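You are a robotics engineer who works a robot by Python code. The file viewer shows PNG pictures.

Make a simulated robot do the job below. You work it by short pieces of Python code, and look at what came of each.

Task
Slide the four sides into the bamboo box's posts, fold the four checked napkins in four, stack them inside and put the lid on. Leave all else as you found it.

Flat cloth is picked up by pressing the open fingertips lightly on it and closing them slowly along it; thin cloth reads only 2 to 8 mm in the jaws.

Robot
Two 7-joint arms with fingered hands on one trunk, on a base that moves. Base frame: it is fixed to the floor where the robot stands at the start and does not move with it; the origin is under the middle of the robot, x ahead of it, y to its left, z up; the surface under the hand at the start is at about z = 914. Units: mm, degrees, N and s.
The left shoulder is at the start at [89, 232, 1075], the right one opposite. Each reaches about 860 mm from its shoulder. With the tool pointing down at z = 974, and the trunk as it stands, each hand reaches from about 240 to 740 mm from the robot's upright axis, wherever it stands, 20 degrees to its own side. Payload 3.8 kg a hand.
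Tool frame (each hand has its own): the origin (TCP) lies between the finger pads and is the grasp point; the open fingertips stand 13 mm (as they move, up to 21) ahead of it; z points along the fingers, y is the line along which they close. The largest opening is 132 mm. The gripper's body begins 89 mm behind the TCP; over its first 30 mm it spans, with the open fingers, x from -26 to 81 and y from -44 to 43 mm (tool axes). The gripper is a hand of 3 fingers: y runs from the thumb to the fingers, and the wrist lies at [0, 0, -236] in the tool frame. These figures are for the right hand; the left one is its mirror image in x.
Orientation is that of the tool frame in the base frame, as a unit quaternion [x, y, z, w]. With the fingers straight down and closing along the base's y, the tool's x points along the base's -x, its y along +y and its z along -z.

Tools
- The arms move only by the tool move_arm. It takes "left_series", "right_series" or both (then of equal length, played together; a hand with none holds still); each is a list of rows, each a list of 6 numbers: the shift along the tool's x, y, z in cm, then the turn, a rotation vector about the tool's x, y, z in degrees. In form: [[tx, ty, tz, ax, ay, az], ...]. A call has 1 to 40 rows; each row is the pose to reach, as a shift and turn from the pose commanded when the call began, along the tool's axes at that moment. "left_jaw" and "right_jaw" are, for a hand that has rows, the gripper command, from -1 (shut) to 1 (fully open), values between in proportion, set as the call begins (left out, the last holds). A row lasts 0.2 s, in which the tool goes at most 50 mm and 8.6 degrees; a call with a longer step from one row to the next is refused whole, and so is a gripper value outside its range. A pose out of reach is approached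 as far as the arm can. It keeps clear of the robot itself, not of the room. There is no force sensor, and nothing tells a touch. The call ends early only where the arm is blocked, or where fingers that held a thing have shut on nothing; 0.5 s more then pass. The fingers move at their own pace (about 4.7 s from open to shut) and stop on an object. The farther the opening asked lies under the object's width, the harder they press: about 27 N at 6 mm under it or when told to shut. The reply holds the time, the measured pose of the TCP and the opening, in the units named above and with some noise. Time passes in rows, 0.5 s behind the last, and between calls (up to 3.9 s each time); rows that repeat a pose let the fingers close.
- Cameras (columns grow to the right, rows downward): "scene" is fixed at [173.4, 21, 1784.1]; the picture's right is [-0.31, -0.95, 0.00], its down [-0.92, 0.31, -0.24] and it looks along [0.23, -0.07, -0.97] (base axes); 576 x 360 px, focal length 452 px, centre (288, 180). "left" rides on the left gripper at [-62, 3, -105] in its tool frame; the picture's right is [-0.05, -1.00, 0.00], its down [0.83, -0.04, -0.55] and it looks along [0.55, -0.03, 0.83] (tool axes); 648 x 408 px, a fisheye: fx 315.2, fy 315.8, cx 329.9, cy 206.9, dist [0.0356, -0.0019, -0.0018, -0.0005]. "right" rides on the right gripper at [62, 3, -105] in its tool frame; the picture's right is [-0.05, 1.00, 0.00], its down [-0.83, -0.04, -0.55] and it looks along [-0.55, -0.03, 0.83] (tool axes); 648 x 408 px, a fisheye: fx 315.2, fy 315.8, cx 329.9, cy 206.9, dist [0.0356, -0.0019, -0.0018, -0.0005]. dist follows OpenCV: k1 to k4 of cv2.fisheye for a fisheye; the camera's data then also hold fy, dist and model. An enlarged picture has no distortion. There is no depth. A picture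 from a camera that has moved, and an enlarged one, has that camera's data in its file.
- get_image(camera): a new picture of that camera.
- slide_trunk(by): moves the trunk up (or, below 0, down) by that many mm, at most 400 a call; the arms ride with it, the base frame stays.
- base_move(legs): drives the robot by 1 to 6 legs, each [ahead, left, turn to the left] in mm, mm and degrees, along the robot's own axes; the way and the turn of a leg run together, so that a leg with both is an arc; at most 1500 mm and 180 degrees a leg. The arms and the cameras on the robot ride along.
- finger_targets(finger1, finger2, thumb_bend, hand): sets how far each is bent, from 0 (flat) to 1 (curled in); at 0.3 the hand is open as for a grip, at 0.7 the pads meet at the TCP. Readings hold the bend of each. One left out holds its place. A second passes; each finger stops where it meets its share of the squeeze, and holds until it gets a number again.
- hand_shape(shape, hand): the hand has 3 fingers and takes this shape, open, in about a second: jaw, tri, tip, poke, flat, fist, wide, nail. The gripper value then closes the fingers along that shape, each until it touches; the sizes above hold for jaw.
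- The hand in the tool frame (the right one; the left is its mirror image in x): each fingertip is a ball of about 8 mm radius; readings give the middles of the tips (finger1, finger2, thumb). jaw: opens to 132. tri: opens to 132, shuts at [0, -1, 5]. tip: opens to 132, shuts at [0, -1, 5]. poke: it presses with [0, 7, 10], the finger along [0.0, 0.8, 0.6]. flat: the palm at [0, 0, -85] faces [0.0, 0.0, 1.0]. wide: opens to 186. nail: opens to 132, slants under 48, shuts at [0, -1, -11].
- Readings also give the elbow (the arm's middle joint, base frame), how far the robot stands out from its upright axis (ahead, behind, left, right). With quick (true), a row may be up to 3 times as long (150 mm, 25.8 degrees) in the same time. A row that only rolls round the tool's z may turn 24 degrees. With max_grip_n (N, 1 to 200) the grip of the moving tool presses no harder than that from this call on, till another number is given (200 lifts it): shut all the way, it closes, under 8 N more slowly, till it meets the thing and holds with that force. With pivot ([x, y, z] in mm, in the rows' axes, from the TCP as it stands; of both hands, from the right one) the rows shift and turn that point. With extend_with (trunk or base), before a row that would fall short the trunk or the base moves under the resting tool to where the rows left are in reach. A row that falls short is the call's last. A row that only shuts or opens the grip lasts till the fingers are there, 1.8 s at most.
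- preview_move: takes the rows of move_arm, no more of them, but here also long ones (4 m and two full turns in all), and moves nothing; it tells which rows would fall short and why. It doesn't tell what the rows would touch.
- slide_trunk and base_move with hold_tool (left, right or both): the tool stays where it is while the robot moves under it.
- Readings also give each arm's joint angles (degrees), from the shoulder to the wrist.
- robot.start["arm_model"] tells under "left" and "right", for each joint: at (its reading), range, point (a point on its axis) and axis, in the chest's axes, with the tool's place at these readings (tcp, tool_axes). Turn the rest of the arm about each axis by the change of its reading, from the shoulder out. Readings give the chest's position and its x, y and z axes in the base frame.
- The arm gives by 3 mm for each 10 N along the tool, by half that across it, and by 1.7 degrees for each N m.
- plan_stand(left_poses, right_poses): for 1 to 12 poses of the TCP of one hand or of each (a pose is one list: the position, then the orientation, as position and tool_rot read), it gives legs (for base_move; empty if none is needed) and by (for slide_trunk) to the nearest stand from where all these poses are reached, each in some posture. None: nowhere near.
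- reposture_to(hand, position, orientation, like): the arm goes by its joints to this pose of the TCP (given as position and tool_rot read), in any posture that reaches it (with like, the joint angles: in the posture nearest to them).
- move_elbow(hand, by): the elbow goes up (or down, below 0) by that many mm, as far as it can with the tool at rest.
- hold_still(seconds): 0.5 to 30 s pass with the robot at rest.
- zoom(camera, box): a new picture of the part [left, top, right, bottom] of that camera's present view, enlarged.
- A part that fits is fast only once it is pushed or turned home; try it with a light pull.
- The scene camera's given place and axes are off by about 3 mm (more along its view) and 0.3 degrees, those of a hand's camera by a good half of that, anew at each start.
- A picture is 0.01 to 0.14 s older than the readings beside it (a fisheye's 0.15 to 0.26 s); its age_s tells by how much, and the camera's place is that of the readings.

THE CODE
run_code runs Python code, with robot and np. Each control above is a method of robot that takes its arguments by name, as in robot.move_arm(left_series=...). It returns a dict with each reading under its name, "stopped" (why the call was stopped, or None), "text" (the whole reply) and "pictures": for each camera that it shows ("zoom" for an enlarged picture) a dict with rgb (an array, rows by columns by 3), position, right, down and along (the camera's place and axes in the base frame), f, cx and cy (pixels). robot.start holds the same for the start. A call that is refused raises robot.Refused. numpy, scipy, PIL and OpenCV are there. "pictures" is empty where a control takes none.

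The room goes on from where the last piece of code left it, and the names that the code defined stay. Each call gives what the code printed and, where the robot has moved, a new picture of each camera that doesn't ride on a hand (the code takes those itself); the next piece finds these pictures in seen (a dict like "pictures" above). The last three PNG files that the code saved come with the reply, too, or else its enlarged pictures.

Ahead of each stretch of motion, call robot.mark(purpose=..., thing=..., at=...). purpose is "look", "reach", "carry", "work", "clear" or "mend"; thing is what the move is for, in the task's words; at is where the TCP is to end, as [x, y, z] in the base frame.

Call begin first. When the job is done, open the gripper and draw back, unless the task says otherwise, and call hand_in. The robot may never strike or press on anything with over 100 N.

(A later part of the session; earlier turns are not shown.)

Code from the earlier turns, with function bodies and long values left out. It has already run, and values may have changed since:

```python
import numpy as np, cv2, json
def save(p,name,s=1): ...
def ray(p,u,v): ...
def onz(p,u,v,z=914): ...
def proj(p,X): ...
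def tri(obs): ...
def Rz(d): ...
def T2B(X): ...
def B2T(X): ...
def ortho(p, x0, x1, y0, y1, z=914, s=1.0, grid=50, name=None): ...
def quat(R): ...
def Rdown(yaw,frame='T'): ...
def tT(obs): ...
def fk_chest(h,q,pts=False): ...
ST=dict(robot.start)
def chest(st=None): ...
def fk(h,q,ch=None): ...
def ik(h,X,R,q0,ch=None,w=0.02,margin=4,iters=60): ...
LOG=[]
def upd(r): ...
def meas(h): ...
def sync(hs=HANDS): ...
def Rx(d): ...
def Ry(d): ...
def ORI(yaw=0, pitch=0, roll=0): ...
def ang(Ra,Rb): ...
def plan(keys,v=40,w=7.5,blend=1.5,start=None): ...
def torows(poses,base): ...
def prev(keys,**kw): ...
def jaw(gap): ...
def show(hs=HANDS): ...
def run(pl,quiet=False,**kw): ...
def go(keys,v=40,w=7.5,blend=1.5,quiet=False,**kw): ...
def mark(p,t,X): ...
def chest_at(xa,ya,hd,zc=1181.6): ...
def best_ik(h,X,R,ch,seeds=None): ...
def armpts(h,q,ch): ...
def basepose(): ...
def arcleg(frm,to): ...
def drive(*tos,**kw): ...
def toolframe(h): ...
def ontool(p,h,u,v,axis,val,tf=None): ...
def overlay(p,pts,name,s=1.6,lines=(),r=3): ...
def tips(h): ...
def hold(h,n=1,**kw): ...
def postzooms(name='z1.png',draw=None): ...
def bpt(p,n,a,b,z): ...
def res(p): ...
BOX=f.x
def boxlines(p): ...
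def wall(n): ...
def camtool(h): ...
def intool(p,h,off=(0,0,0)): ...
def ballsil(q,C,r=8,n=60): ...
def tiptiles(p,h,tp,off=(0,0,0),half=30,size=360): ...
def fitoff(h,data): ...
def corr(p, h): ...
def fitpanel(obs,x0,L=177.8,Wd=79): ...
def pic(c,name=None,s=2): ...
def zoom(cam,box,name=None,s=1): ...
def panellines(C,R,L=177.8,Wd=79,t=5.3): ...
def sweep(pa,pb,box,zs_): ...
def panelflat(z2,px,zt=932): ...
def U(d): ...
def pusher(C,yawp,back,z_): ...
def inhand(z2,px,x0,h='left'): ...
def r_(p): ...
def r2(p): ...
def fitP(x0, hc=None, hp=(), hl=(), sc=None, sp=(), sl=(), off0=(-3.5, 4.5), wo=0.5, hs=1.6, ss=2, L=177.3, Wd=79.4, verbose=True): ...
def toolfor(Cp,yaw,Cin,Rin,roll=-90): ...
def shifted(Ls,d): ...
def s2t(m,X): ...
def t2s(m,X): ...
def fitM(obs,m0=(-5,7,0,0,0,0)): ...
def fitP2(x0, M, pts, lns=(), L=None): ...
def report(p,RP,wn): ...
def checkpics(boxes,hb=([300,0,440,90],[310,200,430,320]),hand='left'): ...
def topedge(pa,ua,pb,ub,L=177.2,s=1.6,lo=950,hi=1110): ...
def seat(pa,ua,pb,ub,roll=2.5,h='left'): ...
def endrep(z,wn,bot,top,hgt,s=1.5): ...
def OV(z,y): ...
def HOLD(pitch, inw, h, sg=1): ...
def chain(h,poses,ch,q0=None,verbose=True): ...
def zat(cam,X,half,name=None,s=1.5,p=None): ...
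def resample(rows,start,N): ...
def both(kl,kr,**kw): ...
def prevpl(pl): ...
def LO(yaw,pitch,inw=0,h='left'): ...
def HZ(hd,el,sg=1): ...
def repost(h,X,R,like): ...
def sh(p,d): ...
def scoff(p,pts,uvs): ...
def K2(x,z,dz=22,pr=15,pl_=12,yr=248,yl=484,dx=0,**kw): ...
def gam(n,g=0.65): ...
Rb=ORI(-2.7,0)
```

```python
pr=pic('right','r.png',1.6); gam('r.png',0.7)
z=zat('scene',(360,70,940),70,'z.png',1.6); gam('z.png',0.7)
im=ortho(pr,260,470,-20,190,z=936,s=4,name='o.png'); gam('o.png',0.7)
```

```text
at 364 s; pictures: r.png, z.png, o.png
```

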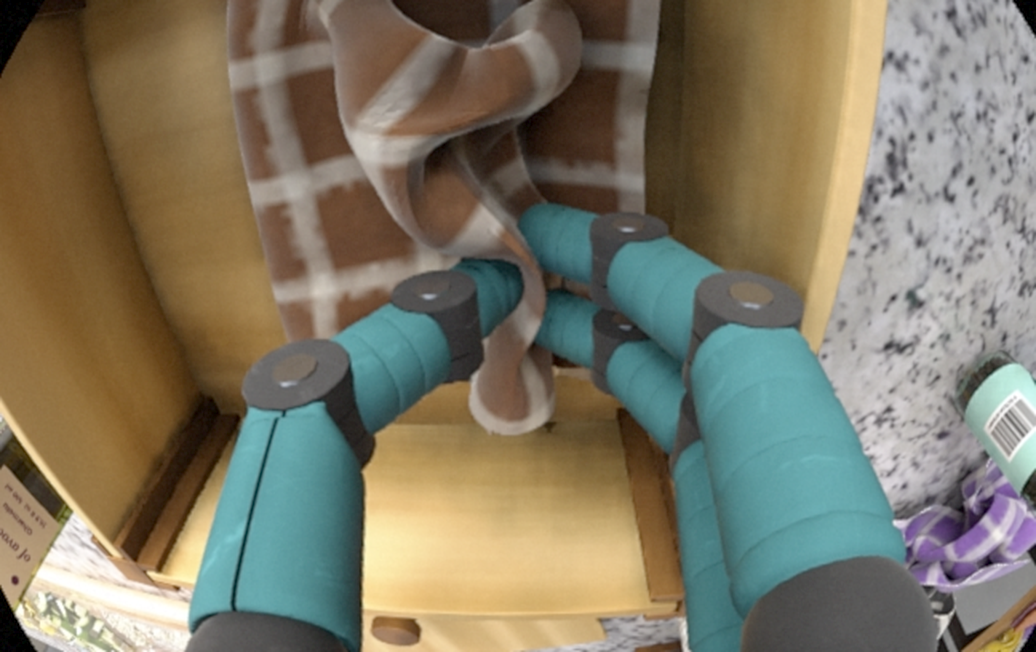

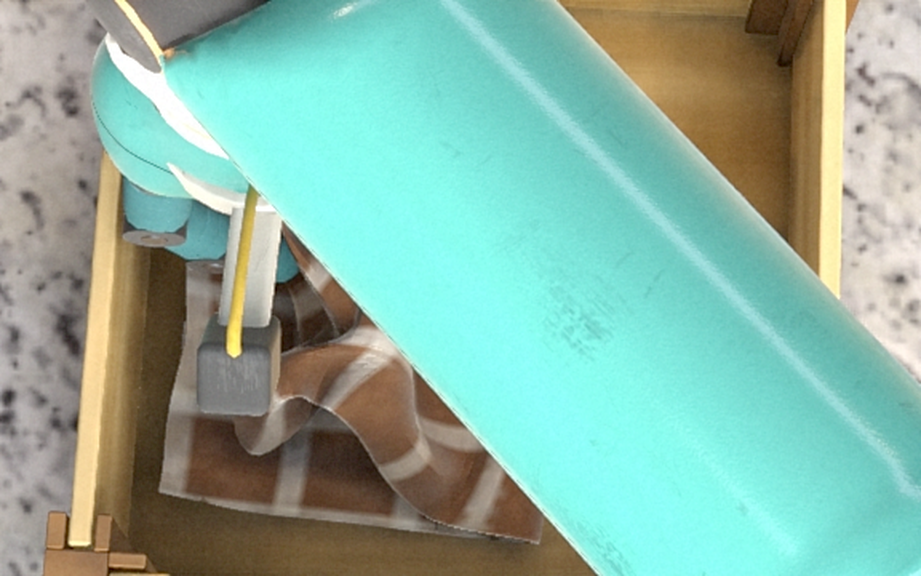

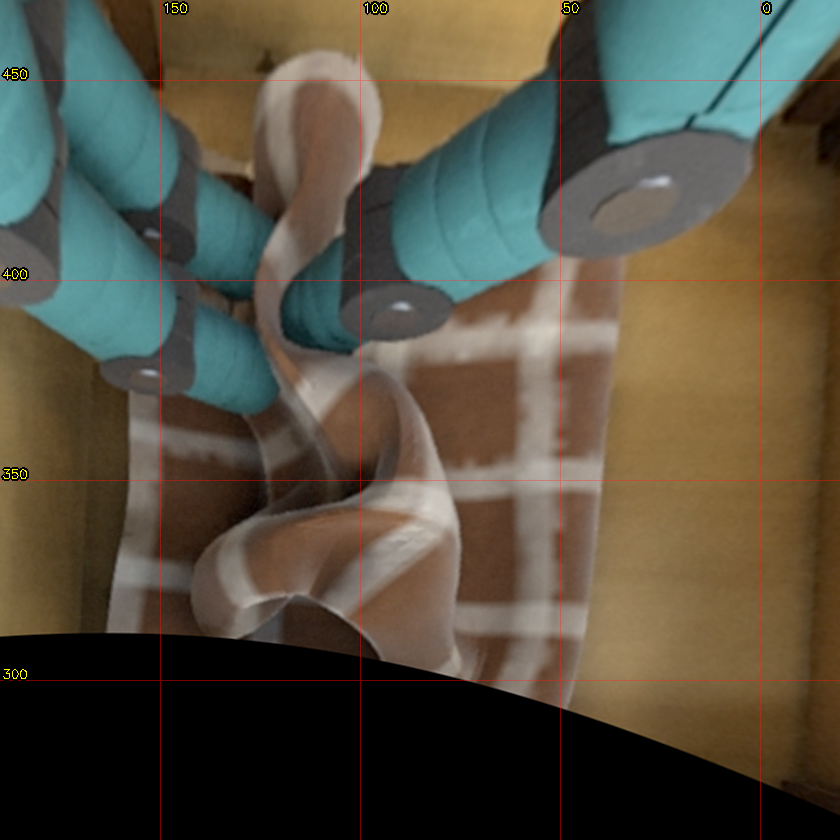

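```python
Rt=Rx(25)@Rb
keys=[dict(right=((376,128,984),Rx(15)@Rb)),dict(right=((376,140,980),Rt)),dict(right=((376,134,962),Rt)),dict(right=((376,126,954),Rx(15)@Rb))]
pl=plan(keys,v=10,w=5)
if prevpl(pl):
    mark('work','brown napkin',(376,126,954)); r=run(pl)
```

```text
11 rows: every row is in reach
right T [376.1 126.5 954.1] err [0.1 0.5 0.1] aerr 0.2 gap 0.0 q [ 83  61 -72  76 105 -78 -55] elb [ 114.  -78. 1201.]
at 367 s; pictures: scene
```

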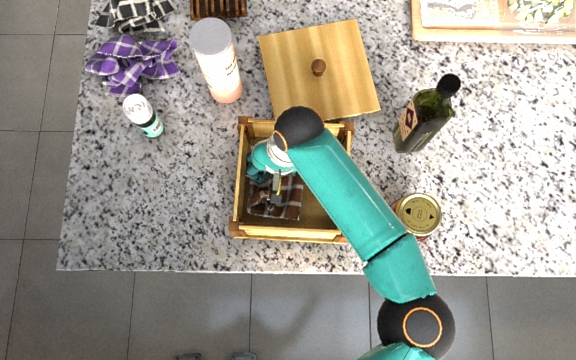

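```python
pr=pic('right','r.png',1.6); gam('r.png',0.7)
z=zat('scene',(360,70,940),70,'z.png',1.6); gam('z.png',0.7)
im=ortho(pr,260,470,-20,190,z=936,s=4,name='o.png'); gam('o.png',0.7)
```

```text
at 367 s; pictures: r.png, z.png, o.png
```

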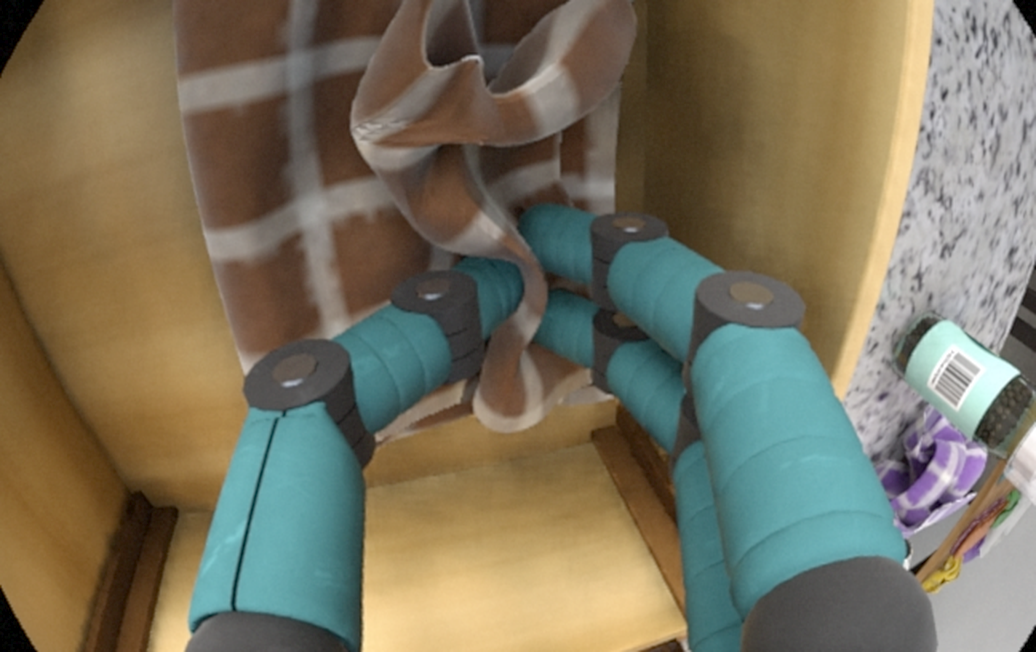

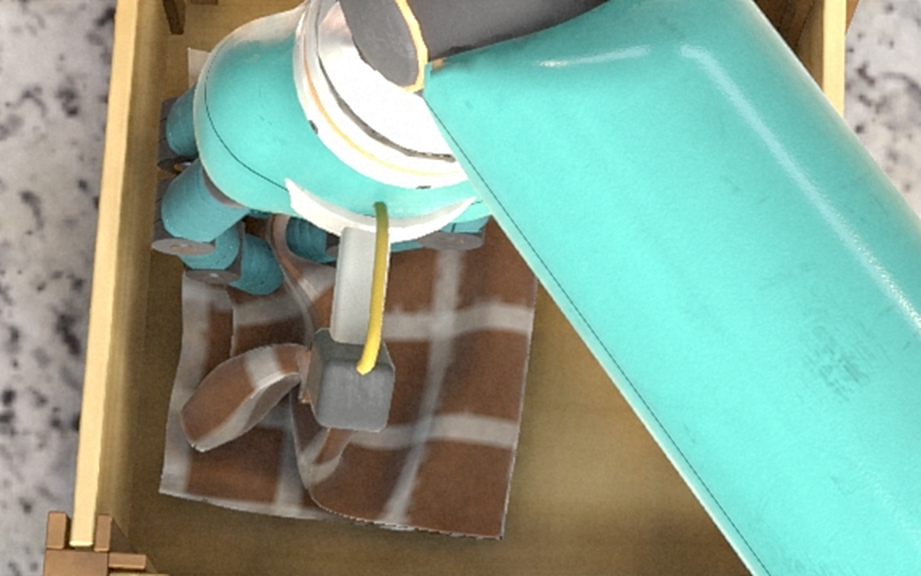

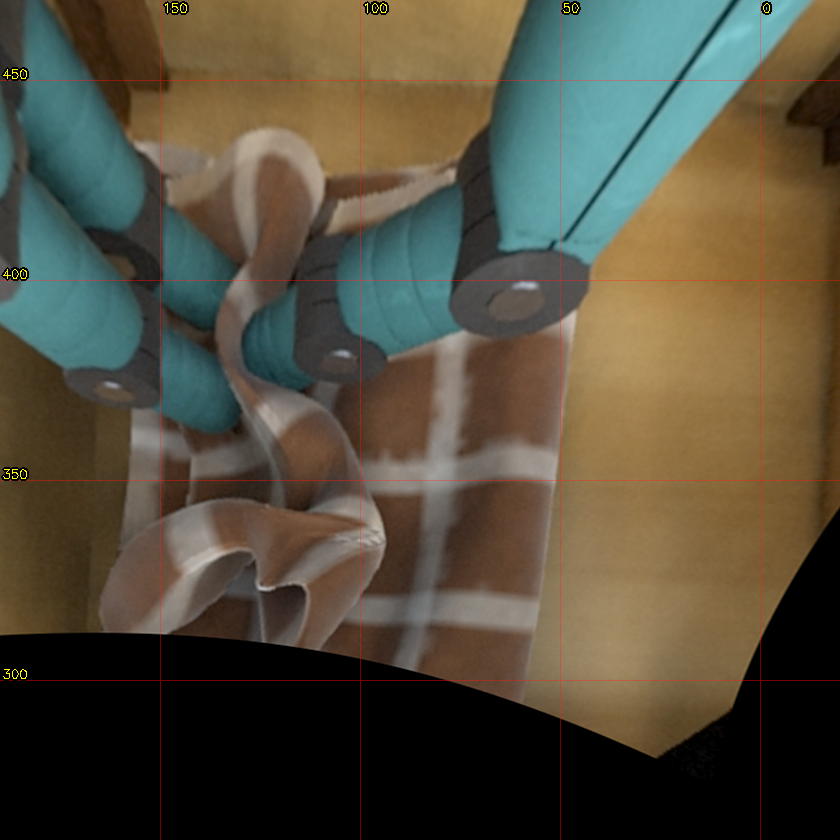

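```python
R1=Rx(1.2)@Rb
mark('work','brown napkin',(374,90,944))
r=go([dict(right=((376,124,950),Rx(4)@Rb)),dict(right=((376,123,944.5),R1))],v=6,w=5,blend=1)
print(tips('right'))
pl={'right':[(np.array([376+(y-123)*0.047,y,944.0]),R1) for y in [122,120,117,114.5,112,109,106,103,100,97.5,95,93,92,92]]}
r=run(pl,right_jaw=jaw(62))
print(tips('right'),ST['right_fingertips'])
```

```text
right T [376.  124.3 948.7] err [0.  1.3 4.2] aerr 0.5 gap 0.0 q [ 89  56 -80  77  97 -82 -47] elb [ 131.  -52. 1217.]
[array([363.6, 129.7, 942.4]), array([388.3, 129.1, 943.2]), array([375.5, 115. , 942.5])]
right T [374.9  93.2 945.5] err [0.3 1.2 1.5] aerr 0.3 gap 30.8 q [ 88  60 -79  78  97 -82 -50] elb [ 122.  -69. 1215.]
[array([363.9, 116.7, 941.6]), array([388.3, 115.8, 941. ]), array([374. ,  70.6, 942.4])] [[12.1, 22.8, 4.3], [-12.3, 23.1, 5.0], [-0.2, -22.7, 2.6]]
at 371 s; pictures: scene
```

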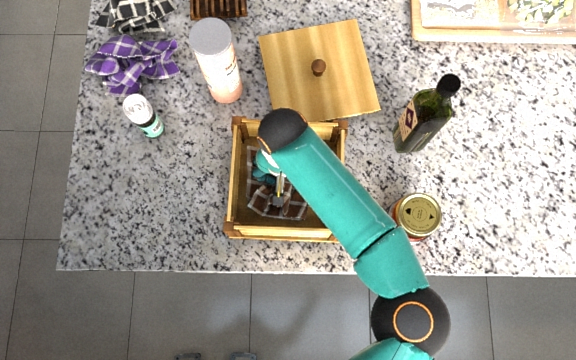

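```python
pr=pic('right','r.png',1.6); gam('r.png',0.7)
z=zat('scene',(360,70,940),70,'z.png',1.6); gam('z.png',0.7)
im=ortho(pr,260,470,-20,190,z=936,s=4,name='o.png'); gam('o.png',0.7)
```

```text
at 371 s; pictures: r.png, z.png, o.png
```

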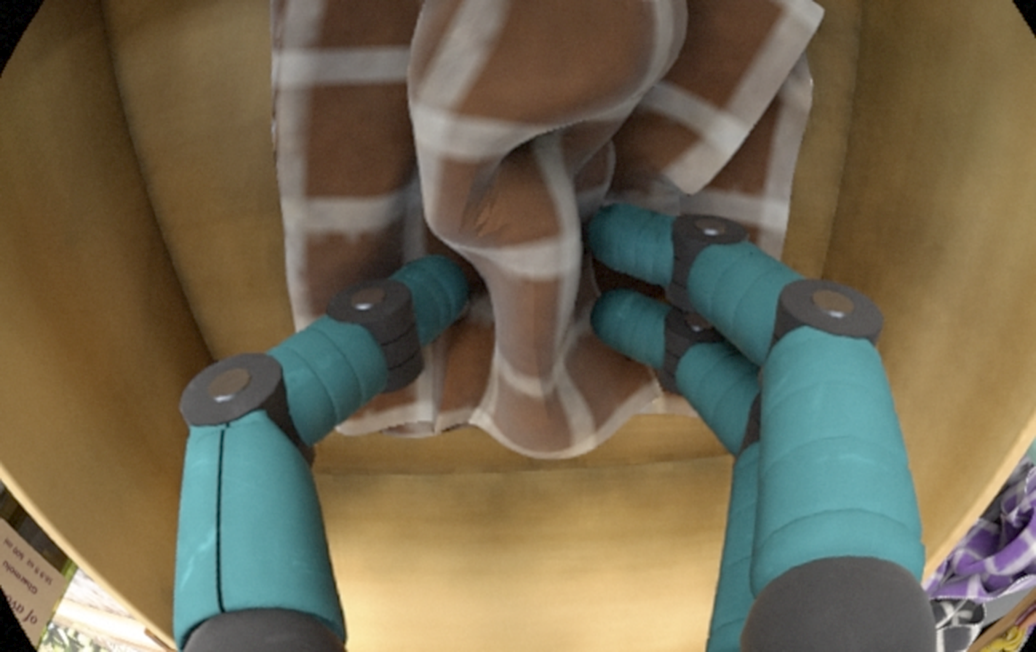

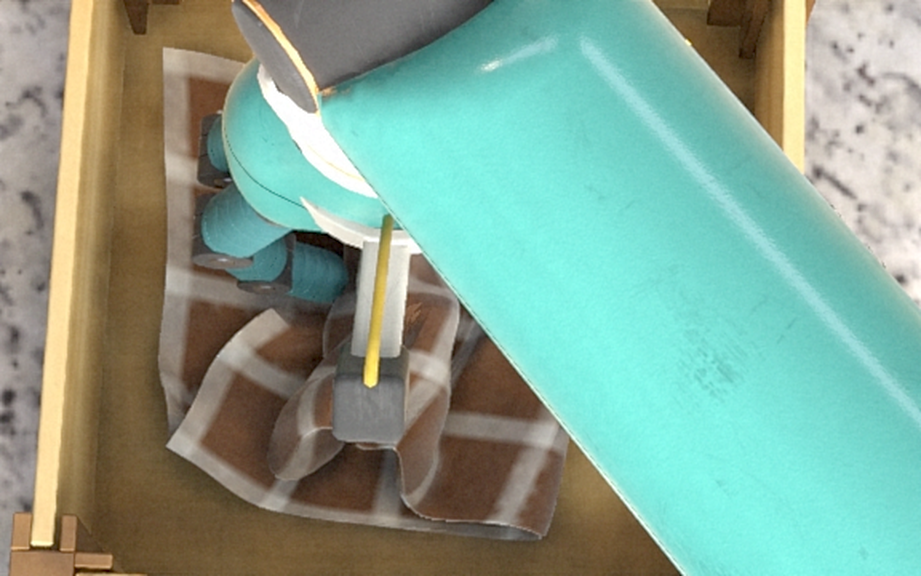

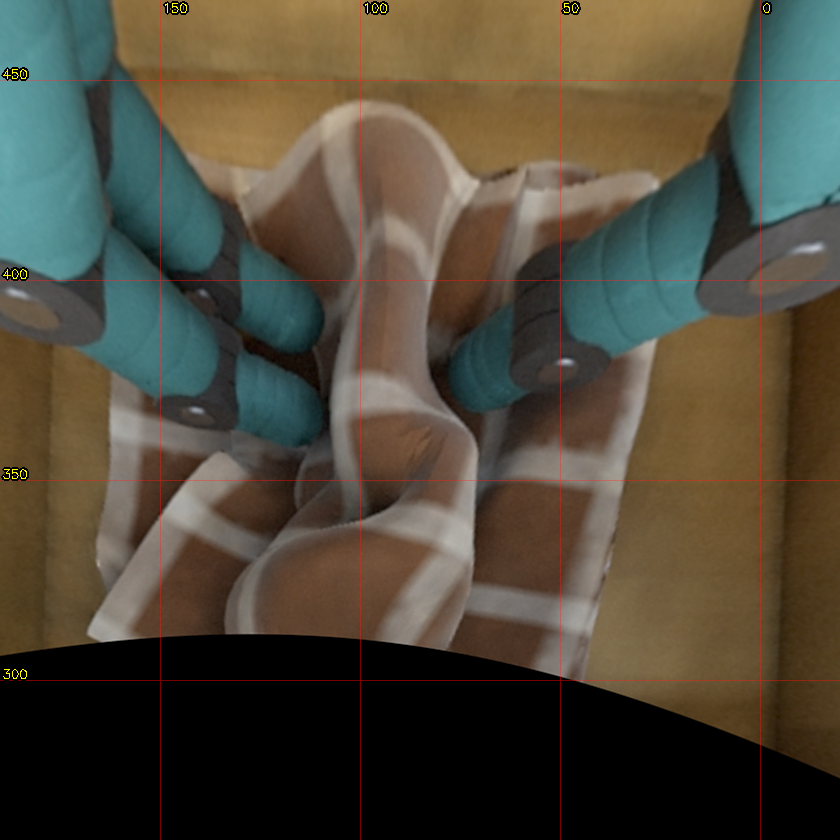

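```python
z2=zoom('right',[290,40,530,280],'z2.png',1.5); gam('z2.png',0.65)
ps=pic('scene'); zz=zoom('scene',[205,105,375,255],'z.png',1.5)
im=ortho(zz,230,490,-60,220,z=1003,s=3.5,name='o.png')
print(BOX)
print(LOG[-1])
```

```text
[ 358.6   68.6   -2.7  106.7   16.6    9.7    4.  1001.5]
t: 371.3
left_position: [512.0, 480.9, 1040.0]
left_tool_rot: [-0.53, 0.768, -0.242, -0.267]
left_finger_gap: 4.8
left_shape: jaw
left_bend: [0.68, 0.68, 0.68]
left_fingertips: [[-12.9, 11.1, 6.7], [11.7, 10.7, 4.4], [0.0, -11.5, 3.8]]
left_joint angles: [72.5, 74.9, -57.6, 80.7, -49.9, 74.8, 14.0]
left_elbow: [300.0, 801.1, 1201.0]
right_position: [384.9, -32.9, 945.5]
right_tool_rot: [0.187, 0.982, 0.01, 0.004]
right_finger_gap: 30.8
right_shape: jaw
right_bend: [0.61, 0.61, 0.6]
right_fingertips: [[12.1, 22.8, 4.3], [-12.3, 23.1, 5.0], [-0.2, -22.7, 2.6]]
right_joint angles: [87.8, 59.7, -79.0, 77.6, 96.8, -81.9, -50.1]
right_elbow: [93.0, -104.2, 1214.9]
right joints allow a turn about the tool's z of: [220.0, -120.0]
trunk travel left (down, up): [-480.0, 2.0]
robot x, y, heading: [-54.0, 386.7, -17.1]
stands out: [600.0, 280.0, 560.0, 500.0]
chest position: [-71.1, 394.3, 1182.2]
chest axes: [[0.9463, -0.2961, -0.1301], [0.2986, 0.9544, -0.0003], [0.1243, -0.0386, 0.9915]]
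at 371 s; pictures: z2.png, z.png, o.png
```

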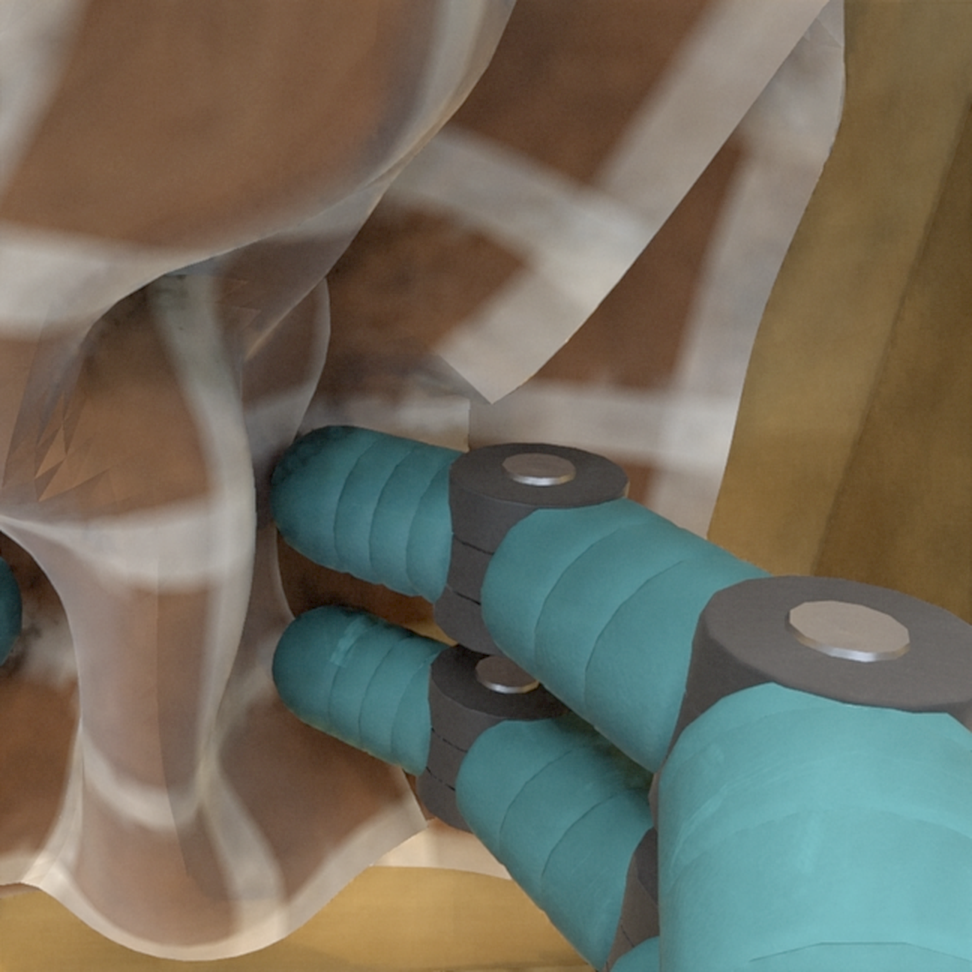

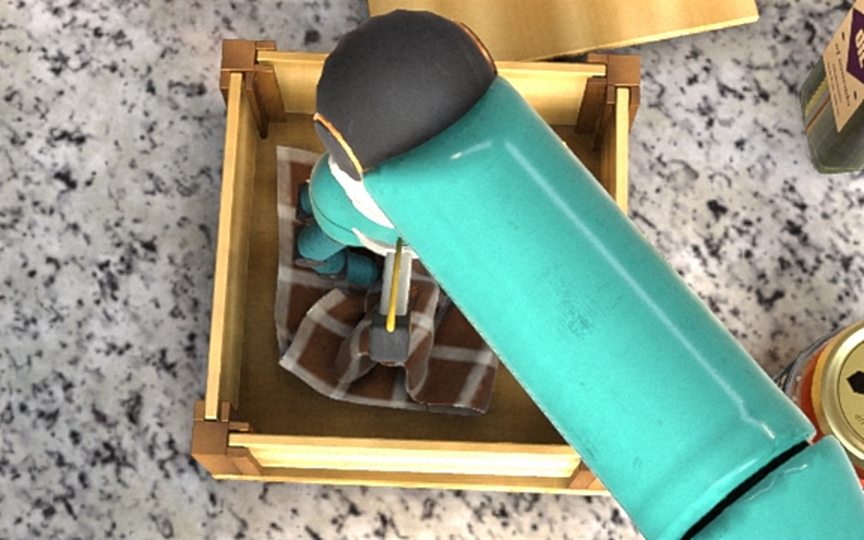

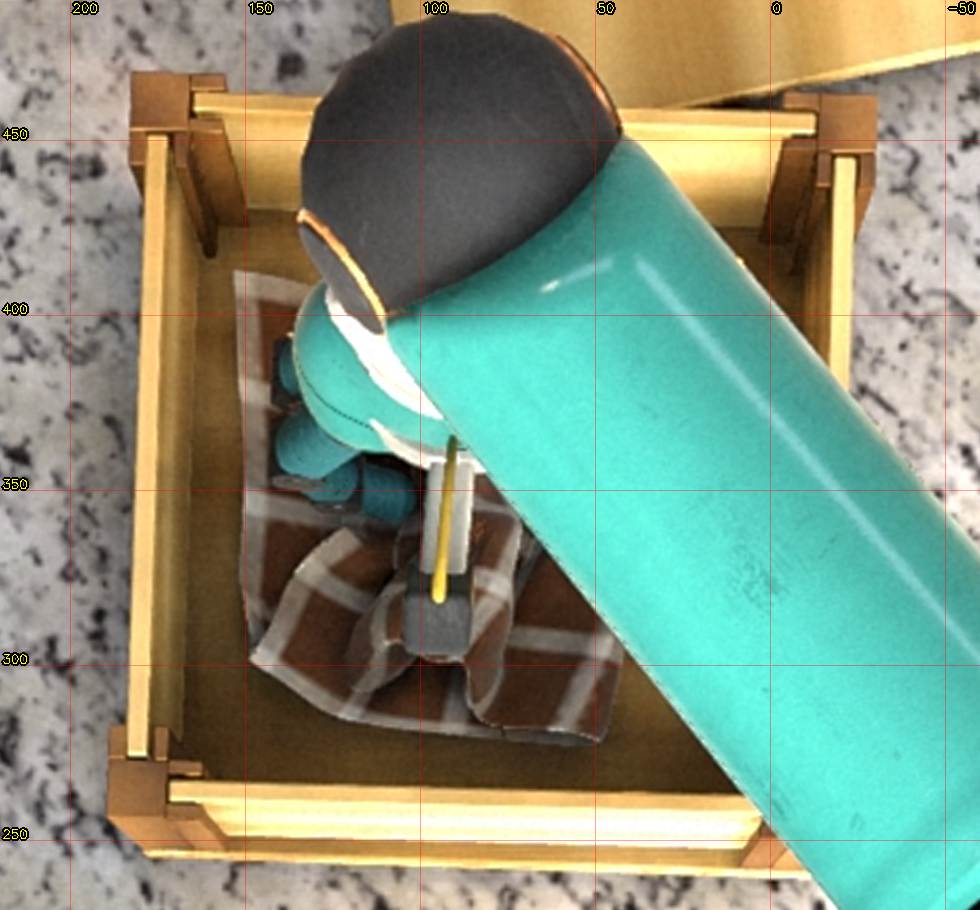

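```python
BOX[:3]=[359.7,79.4,-1.7]
mark('mend','brown napkin',(375,119,950))
r=go([dict(right=((376,120,944.6),Rx(-0.5)@Rb))],v=7,blend=1,right_jaw=jaw(31))
print(tips('right'))
```

```text
right T [375.5 119.7 945.2] err [-0.5 -0.3  0.6] aerr 0.2 gap 31.6 q [ 89  56 -79  77  95 -83 -46] elb [ 133.  -51. 1215.]
[array([364.5, 143. , 940.7]), array([388.8, 142.2, 940.1]), array([375.2,  96.1, 940.2])]
at 373 s; pictures: scene
```

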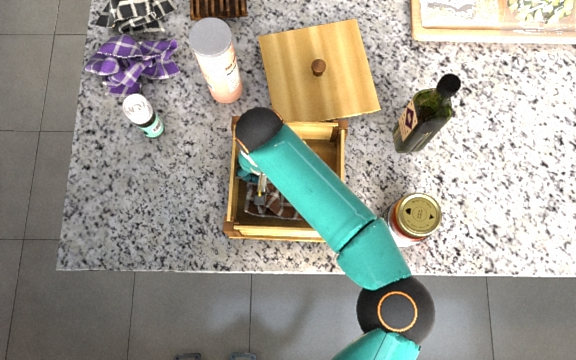

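```python
pr=pic('right','r.png',1.6); gam('r.png',0.7)
z=zat('scene',(360,80,940),70,'z.png',1.6); gam('z.png',0.7)
im=ortho(pr,260,470,-10,200,z=936,s=4,name='o.png'); gam('o.png',0.7)
```

```text
at 373 s; pictures: r.png, z.png, o.png
```

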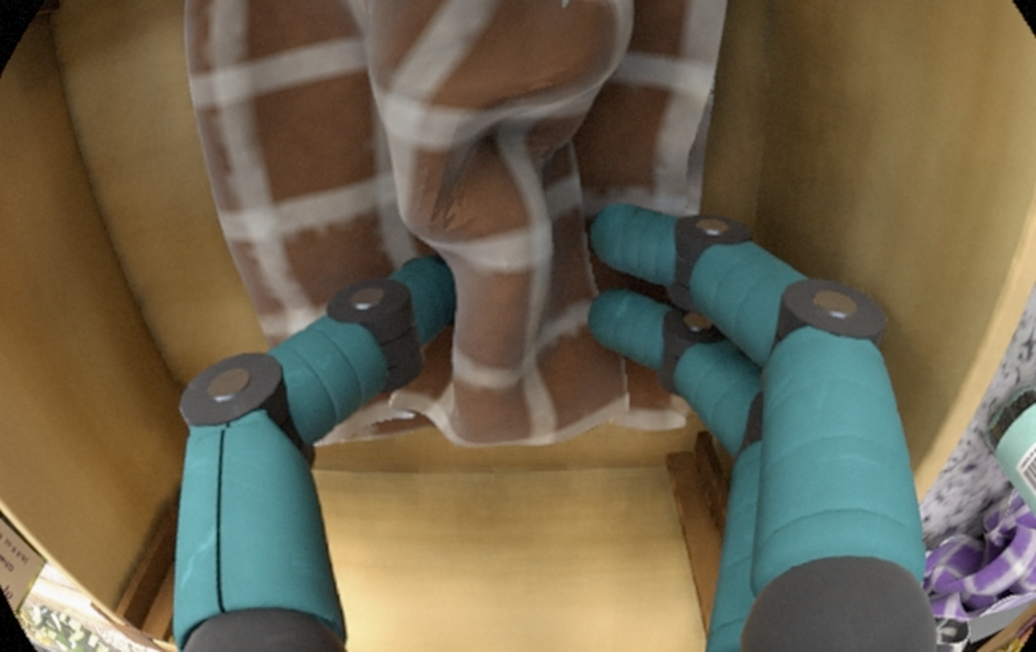

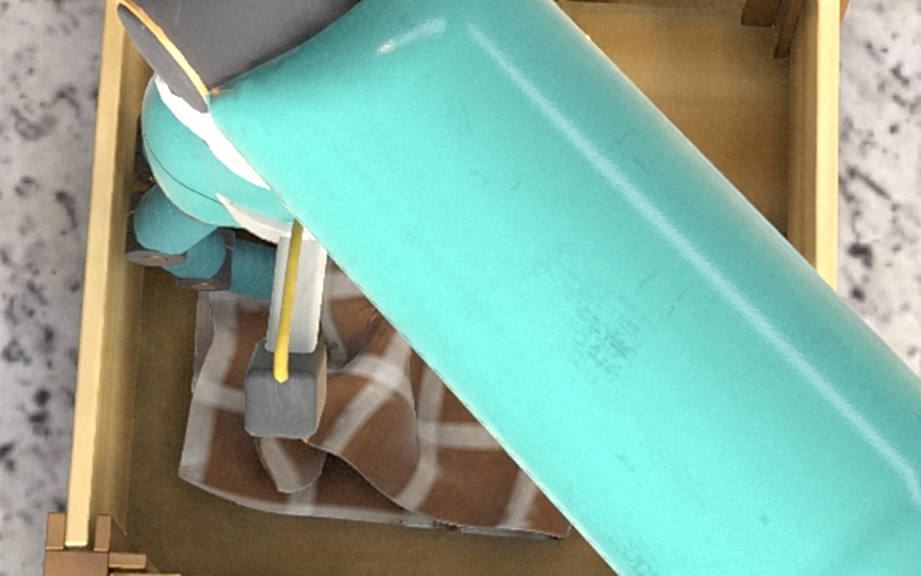

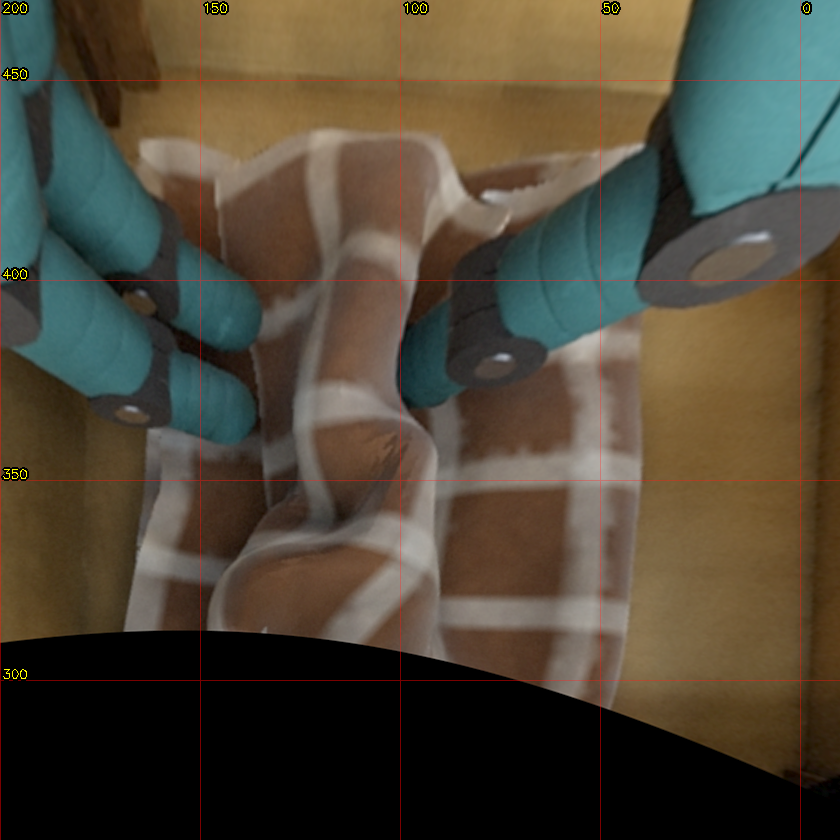

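```python
mark('mend','brown napkin',(375,112,950))
pl={'right':[(np.array([375,y,z]),Rb) for y,z in [(118,949),(115,950.5),(113,950.5),(112,950.5),(112,950.5),(112,950.5)]]}
r=run(pl,right_jaw=-1,max_grip_n=15)
print(ST['right_fingertips'])
Rn=ORI(-90,0)
keys=[dict(right=((372,95,990),Rb)),dict(right=((365,90,1100),Rb)),dict(right=((340,120,1190),ORI(-25,0))),dict(right=((230,240,1190),ORI(-75,0))),dict(right=((165,280,1150),Rn)),dict(right=((165,280,1085),Rn))]
pl=plan(keys,v=32,w=7.5); prevpl(pl)
pr=pic('right','r.png',1.6); gam('r.png',0.7)
```

```text
right T [375.1 112.3 950.5] err [0.1 0.3 0. ] aerr 0.3 gap 1.2 q [ 89  57 -79  78  96 -84 -47] elb [ 130.  -55. 1217.]
[[12.3, 7.6, 5.8], [-11.6, 7.3, 4.9], [-0.2, -10.3, 3.4]]
21 rows: every row is in reach
at 375 s; pictures: scene, r.png
```

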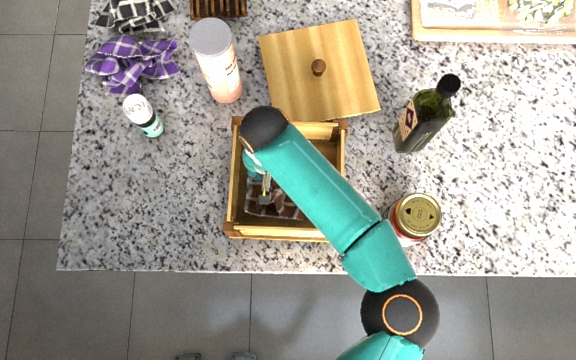

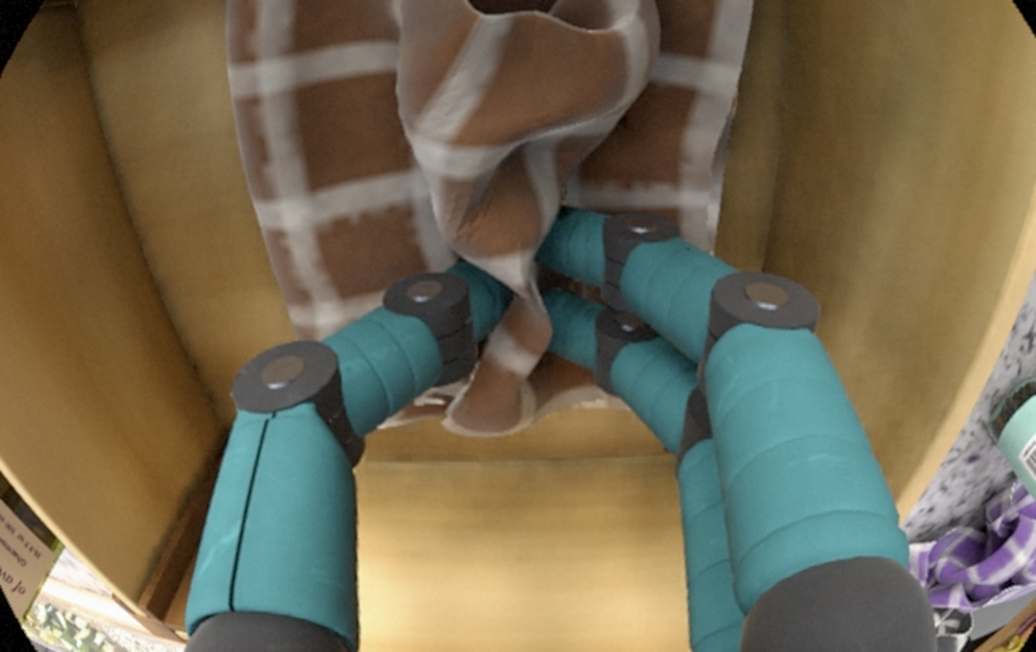

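```python
keys=[dict(right=((372,95,990),Rb),v=18),dict(right=((365,90,1100),Rb),v=25),dict(right=((345,110,1225),ORI(-20,0))),dict(right=((240,220,1228),ORI(-70,0))),dict(right=((165,280,1170),Rn)),dict(right=((165,280,1090),Rn),v=25)]
pl=plan(keys,v=32,w=7.5)
if prevpl(pl):
    mark('mend','brown napkin',(165,280,1090)); r=run(pl)
```

```text
26 rows: every row is in reach
right T [ 164.7  280.3 1089.8] err [-0.3  0.3 -0.2] aerr 0.2 gap 0.0 q [124  57 -91 118 119 -78  82] elb [ 101.   -7. 1374.]
at 381 s; pictures: scene
```

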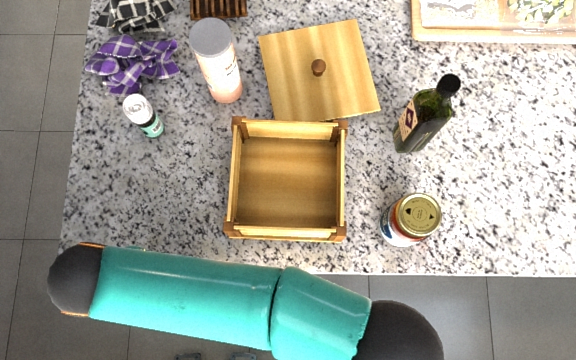

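```python
pr=pic('right','r.png',1.6); gam('r.png',0.7)
pL=pic('left','l.png',1.6)
```

```text
at 382 s; pictures: r.png, l.png
```

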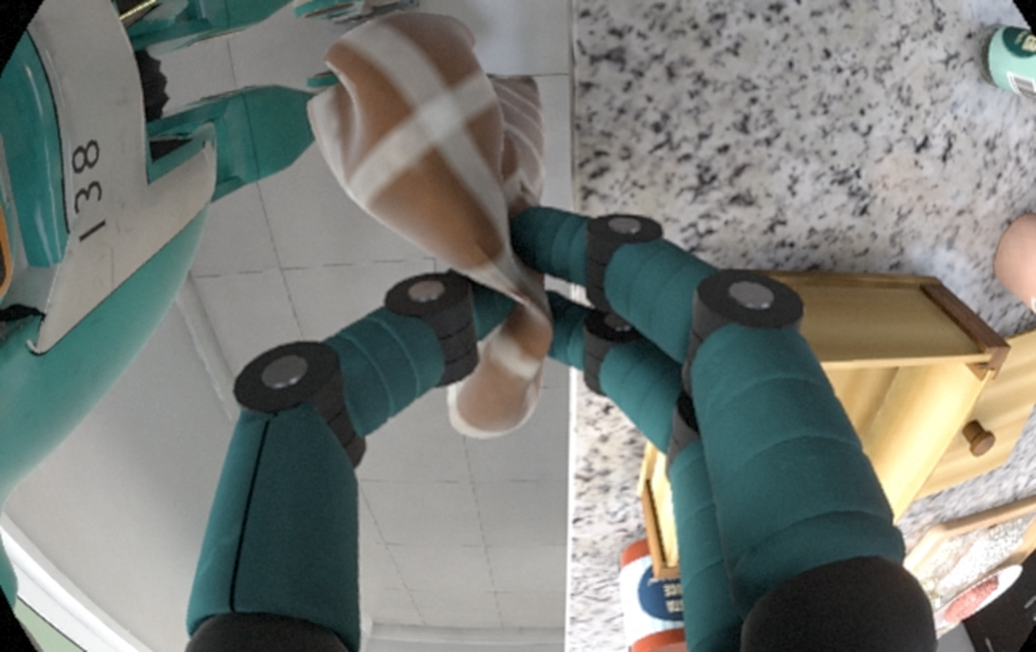

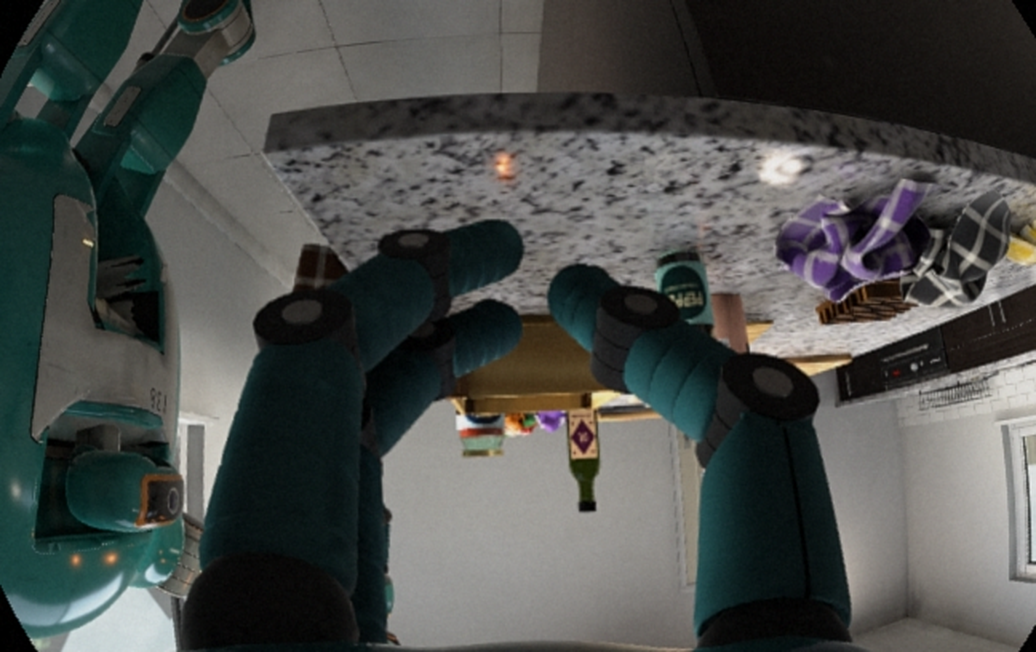

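```python
keys=[dict(right=((230,280,1020),Rn)),dict(right=((295,280,970),Rn)),dict(right=((335,280,950),Rn))]
pl=plan(keys,v=22)
if prevpl(pl):
    mark('mend','brown napkin',(335,280,950)); r=run(pl)
```

```text
12 rows: every row is in reach
right T [334.8 279.9 949.4] err [-0.2 -0.1 -0.6] aerr 0.1 gap 0.0 q [106  41 -98  82 108 -72  59] elb [ 164.   50. 1269.]
at 385 s; pictures: scene
```

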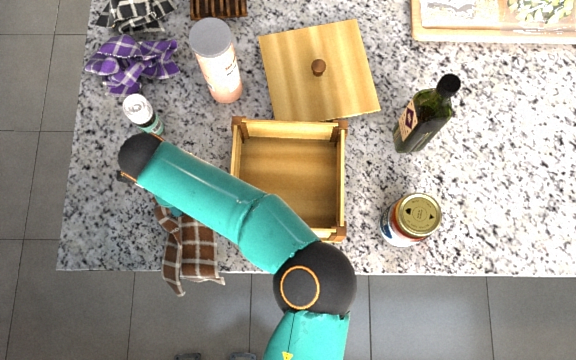

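```python
pr=pic('right','r.png',1.6); gam('r.png',0.7)
pL=pic('left'); z=zat('left',(220,300,920),70,'l.png',1.4); gam('l.png',0.6)
z=zat('scene',(250,280,920),90,'z.png',1.6); gam('z.png',0.7)
```

```text
at 386 s; pictures: r.png, l.png, z.png
```

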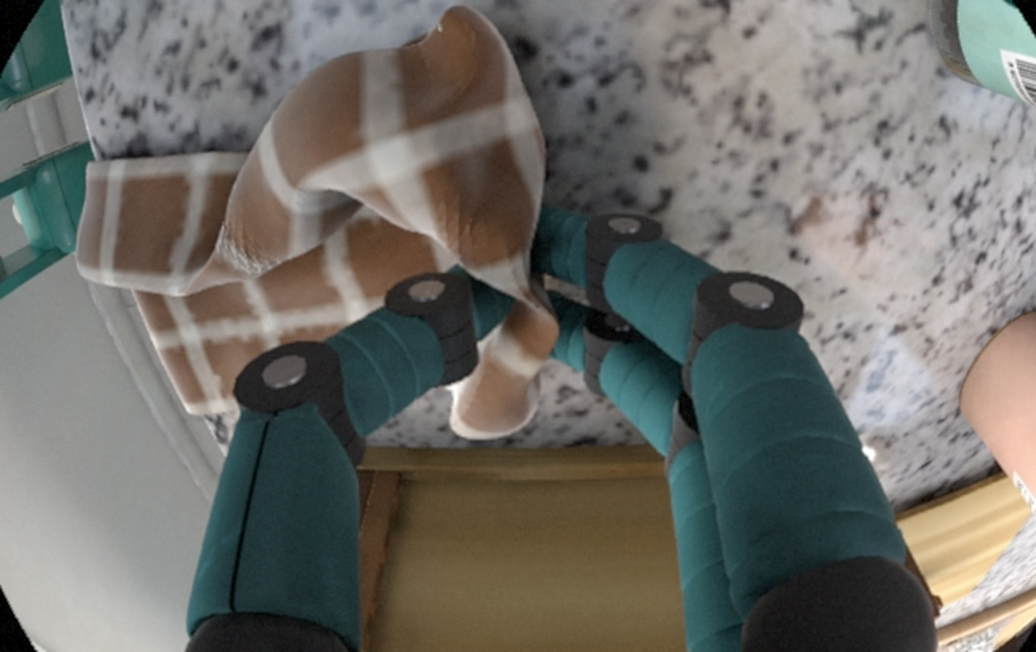

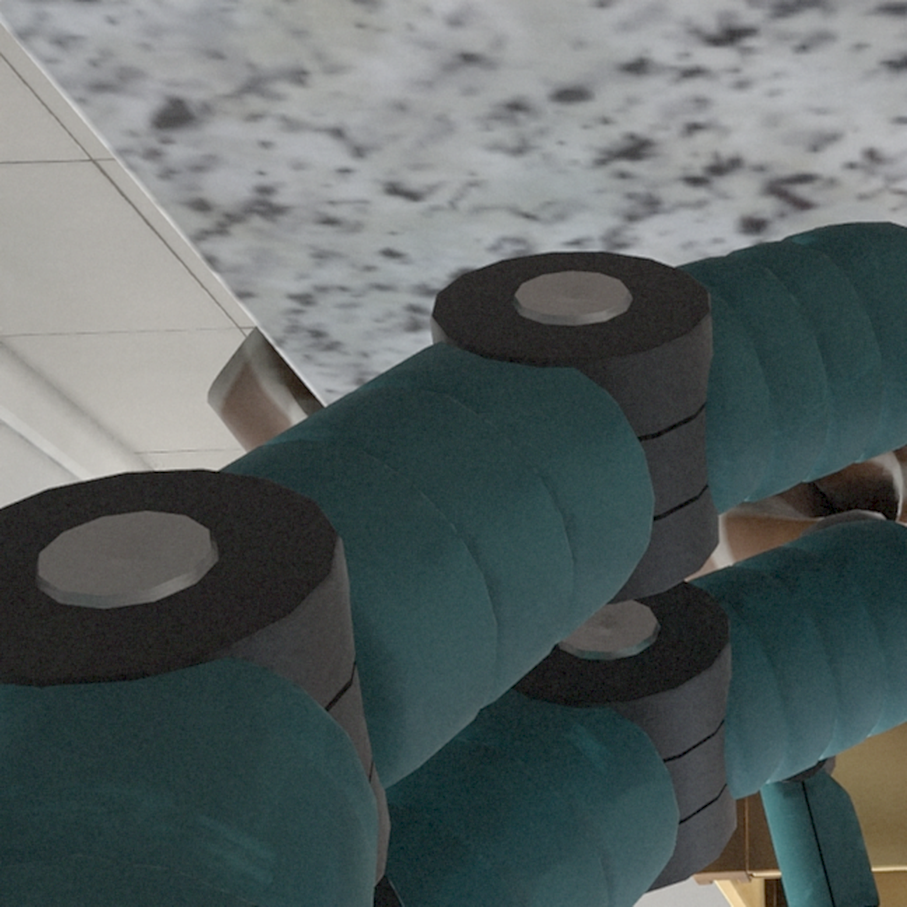

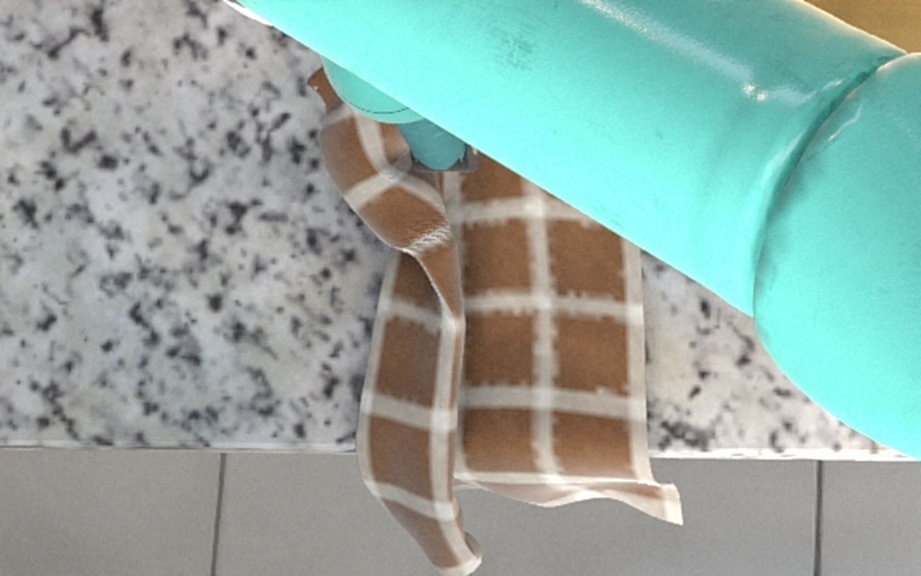

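```python
zr=zoom('right',[20,70,200,290],'r.png',1.5); gam('r.png',0.7)
zs=zat('scene',(190,275,920),45,'z.png',1.7); gam('z.png',0.7)
print(zr['rgb'].shape,zs['rgb'].shape)
im=ortho(zs,100,300,190,380,z=915,s=4,name='o.png',grid=20)
```

```text
(648, 648, 3) (360, 576, 3)
at 386 s; pictures: r.png, z.png, o.png
```

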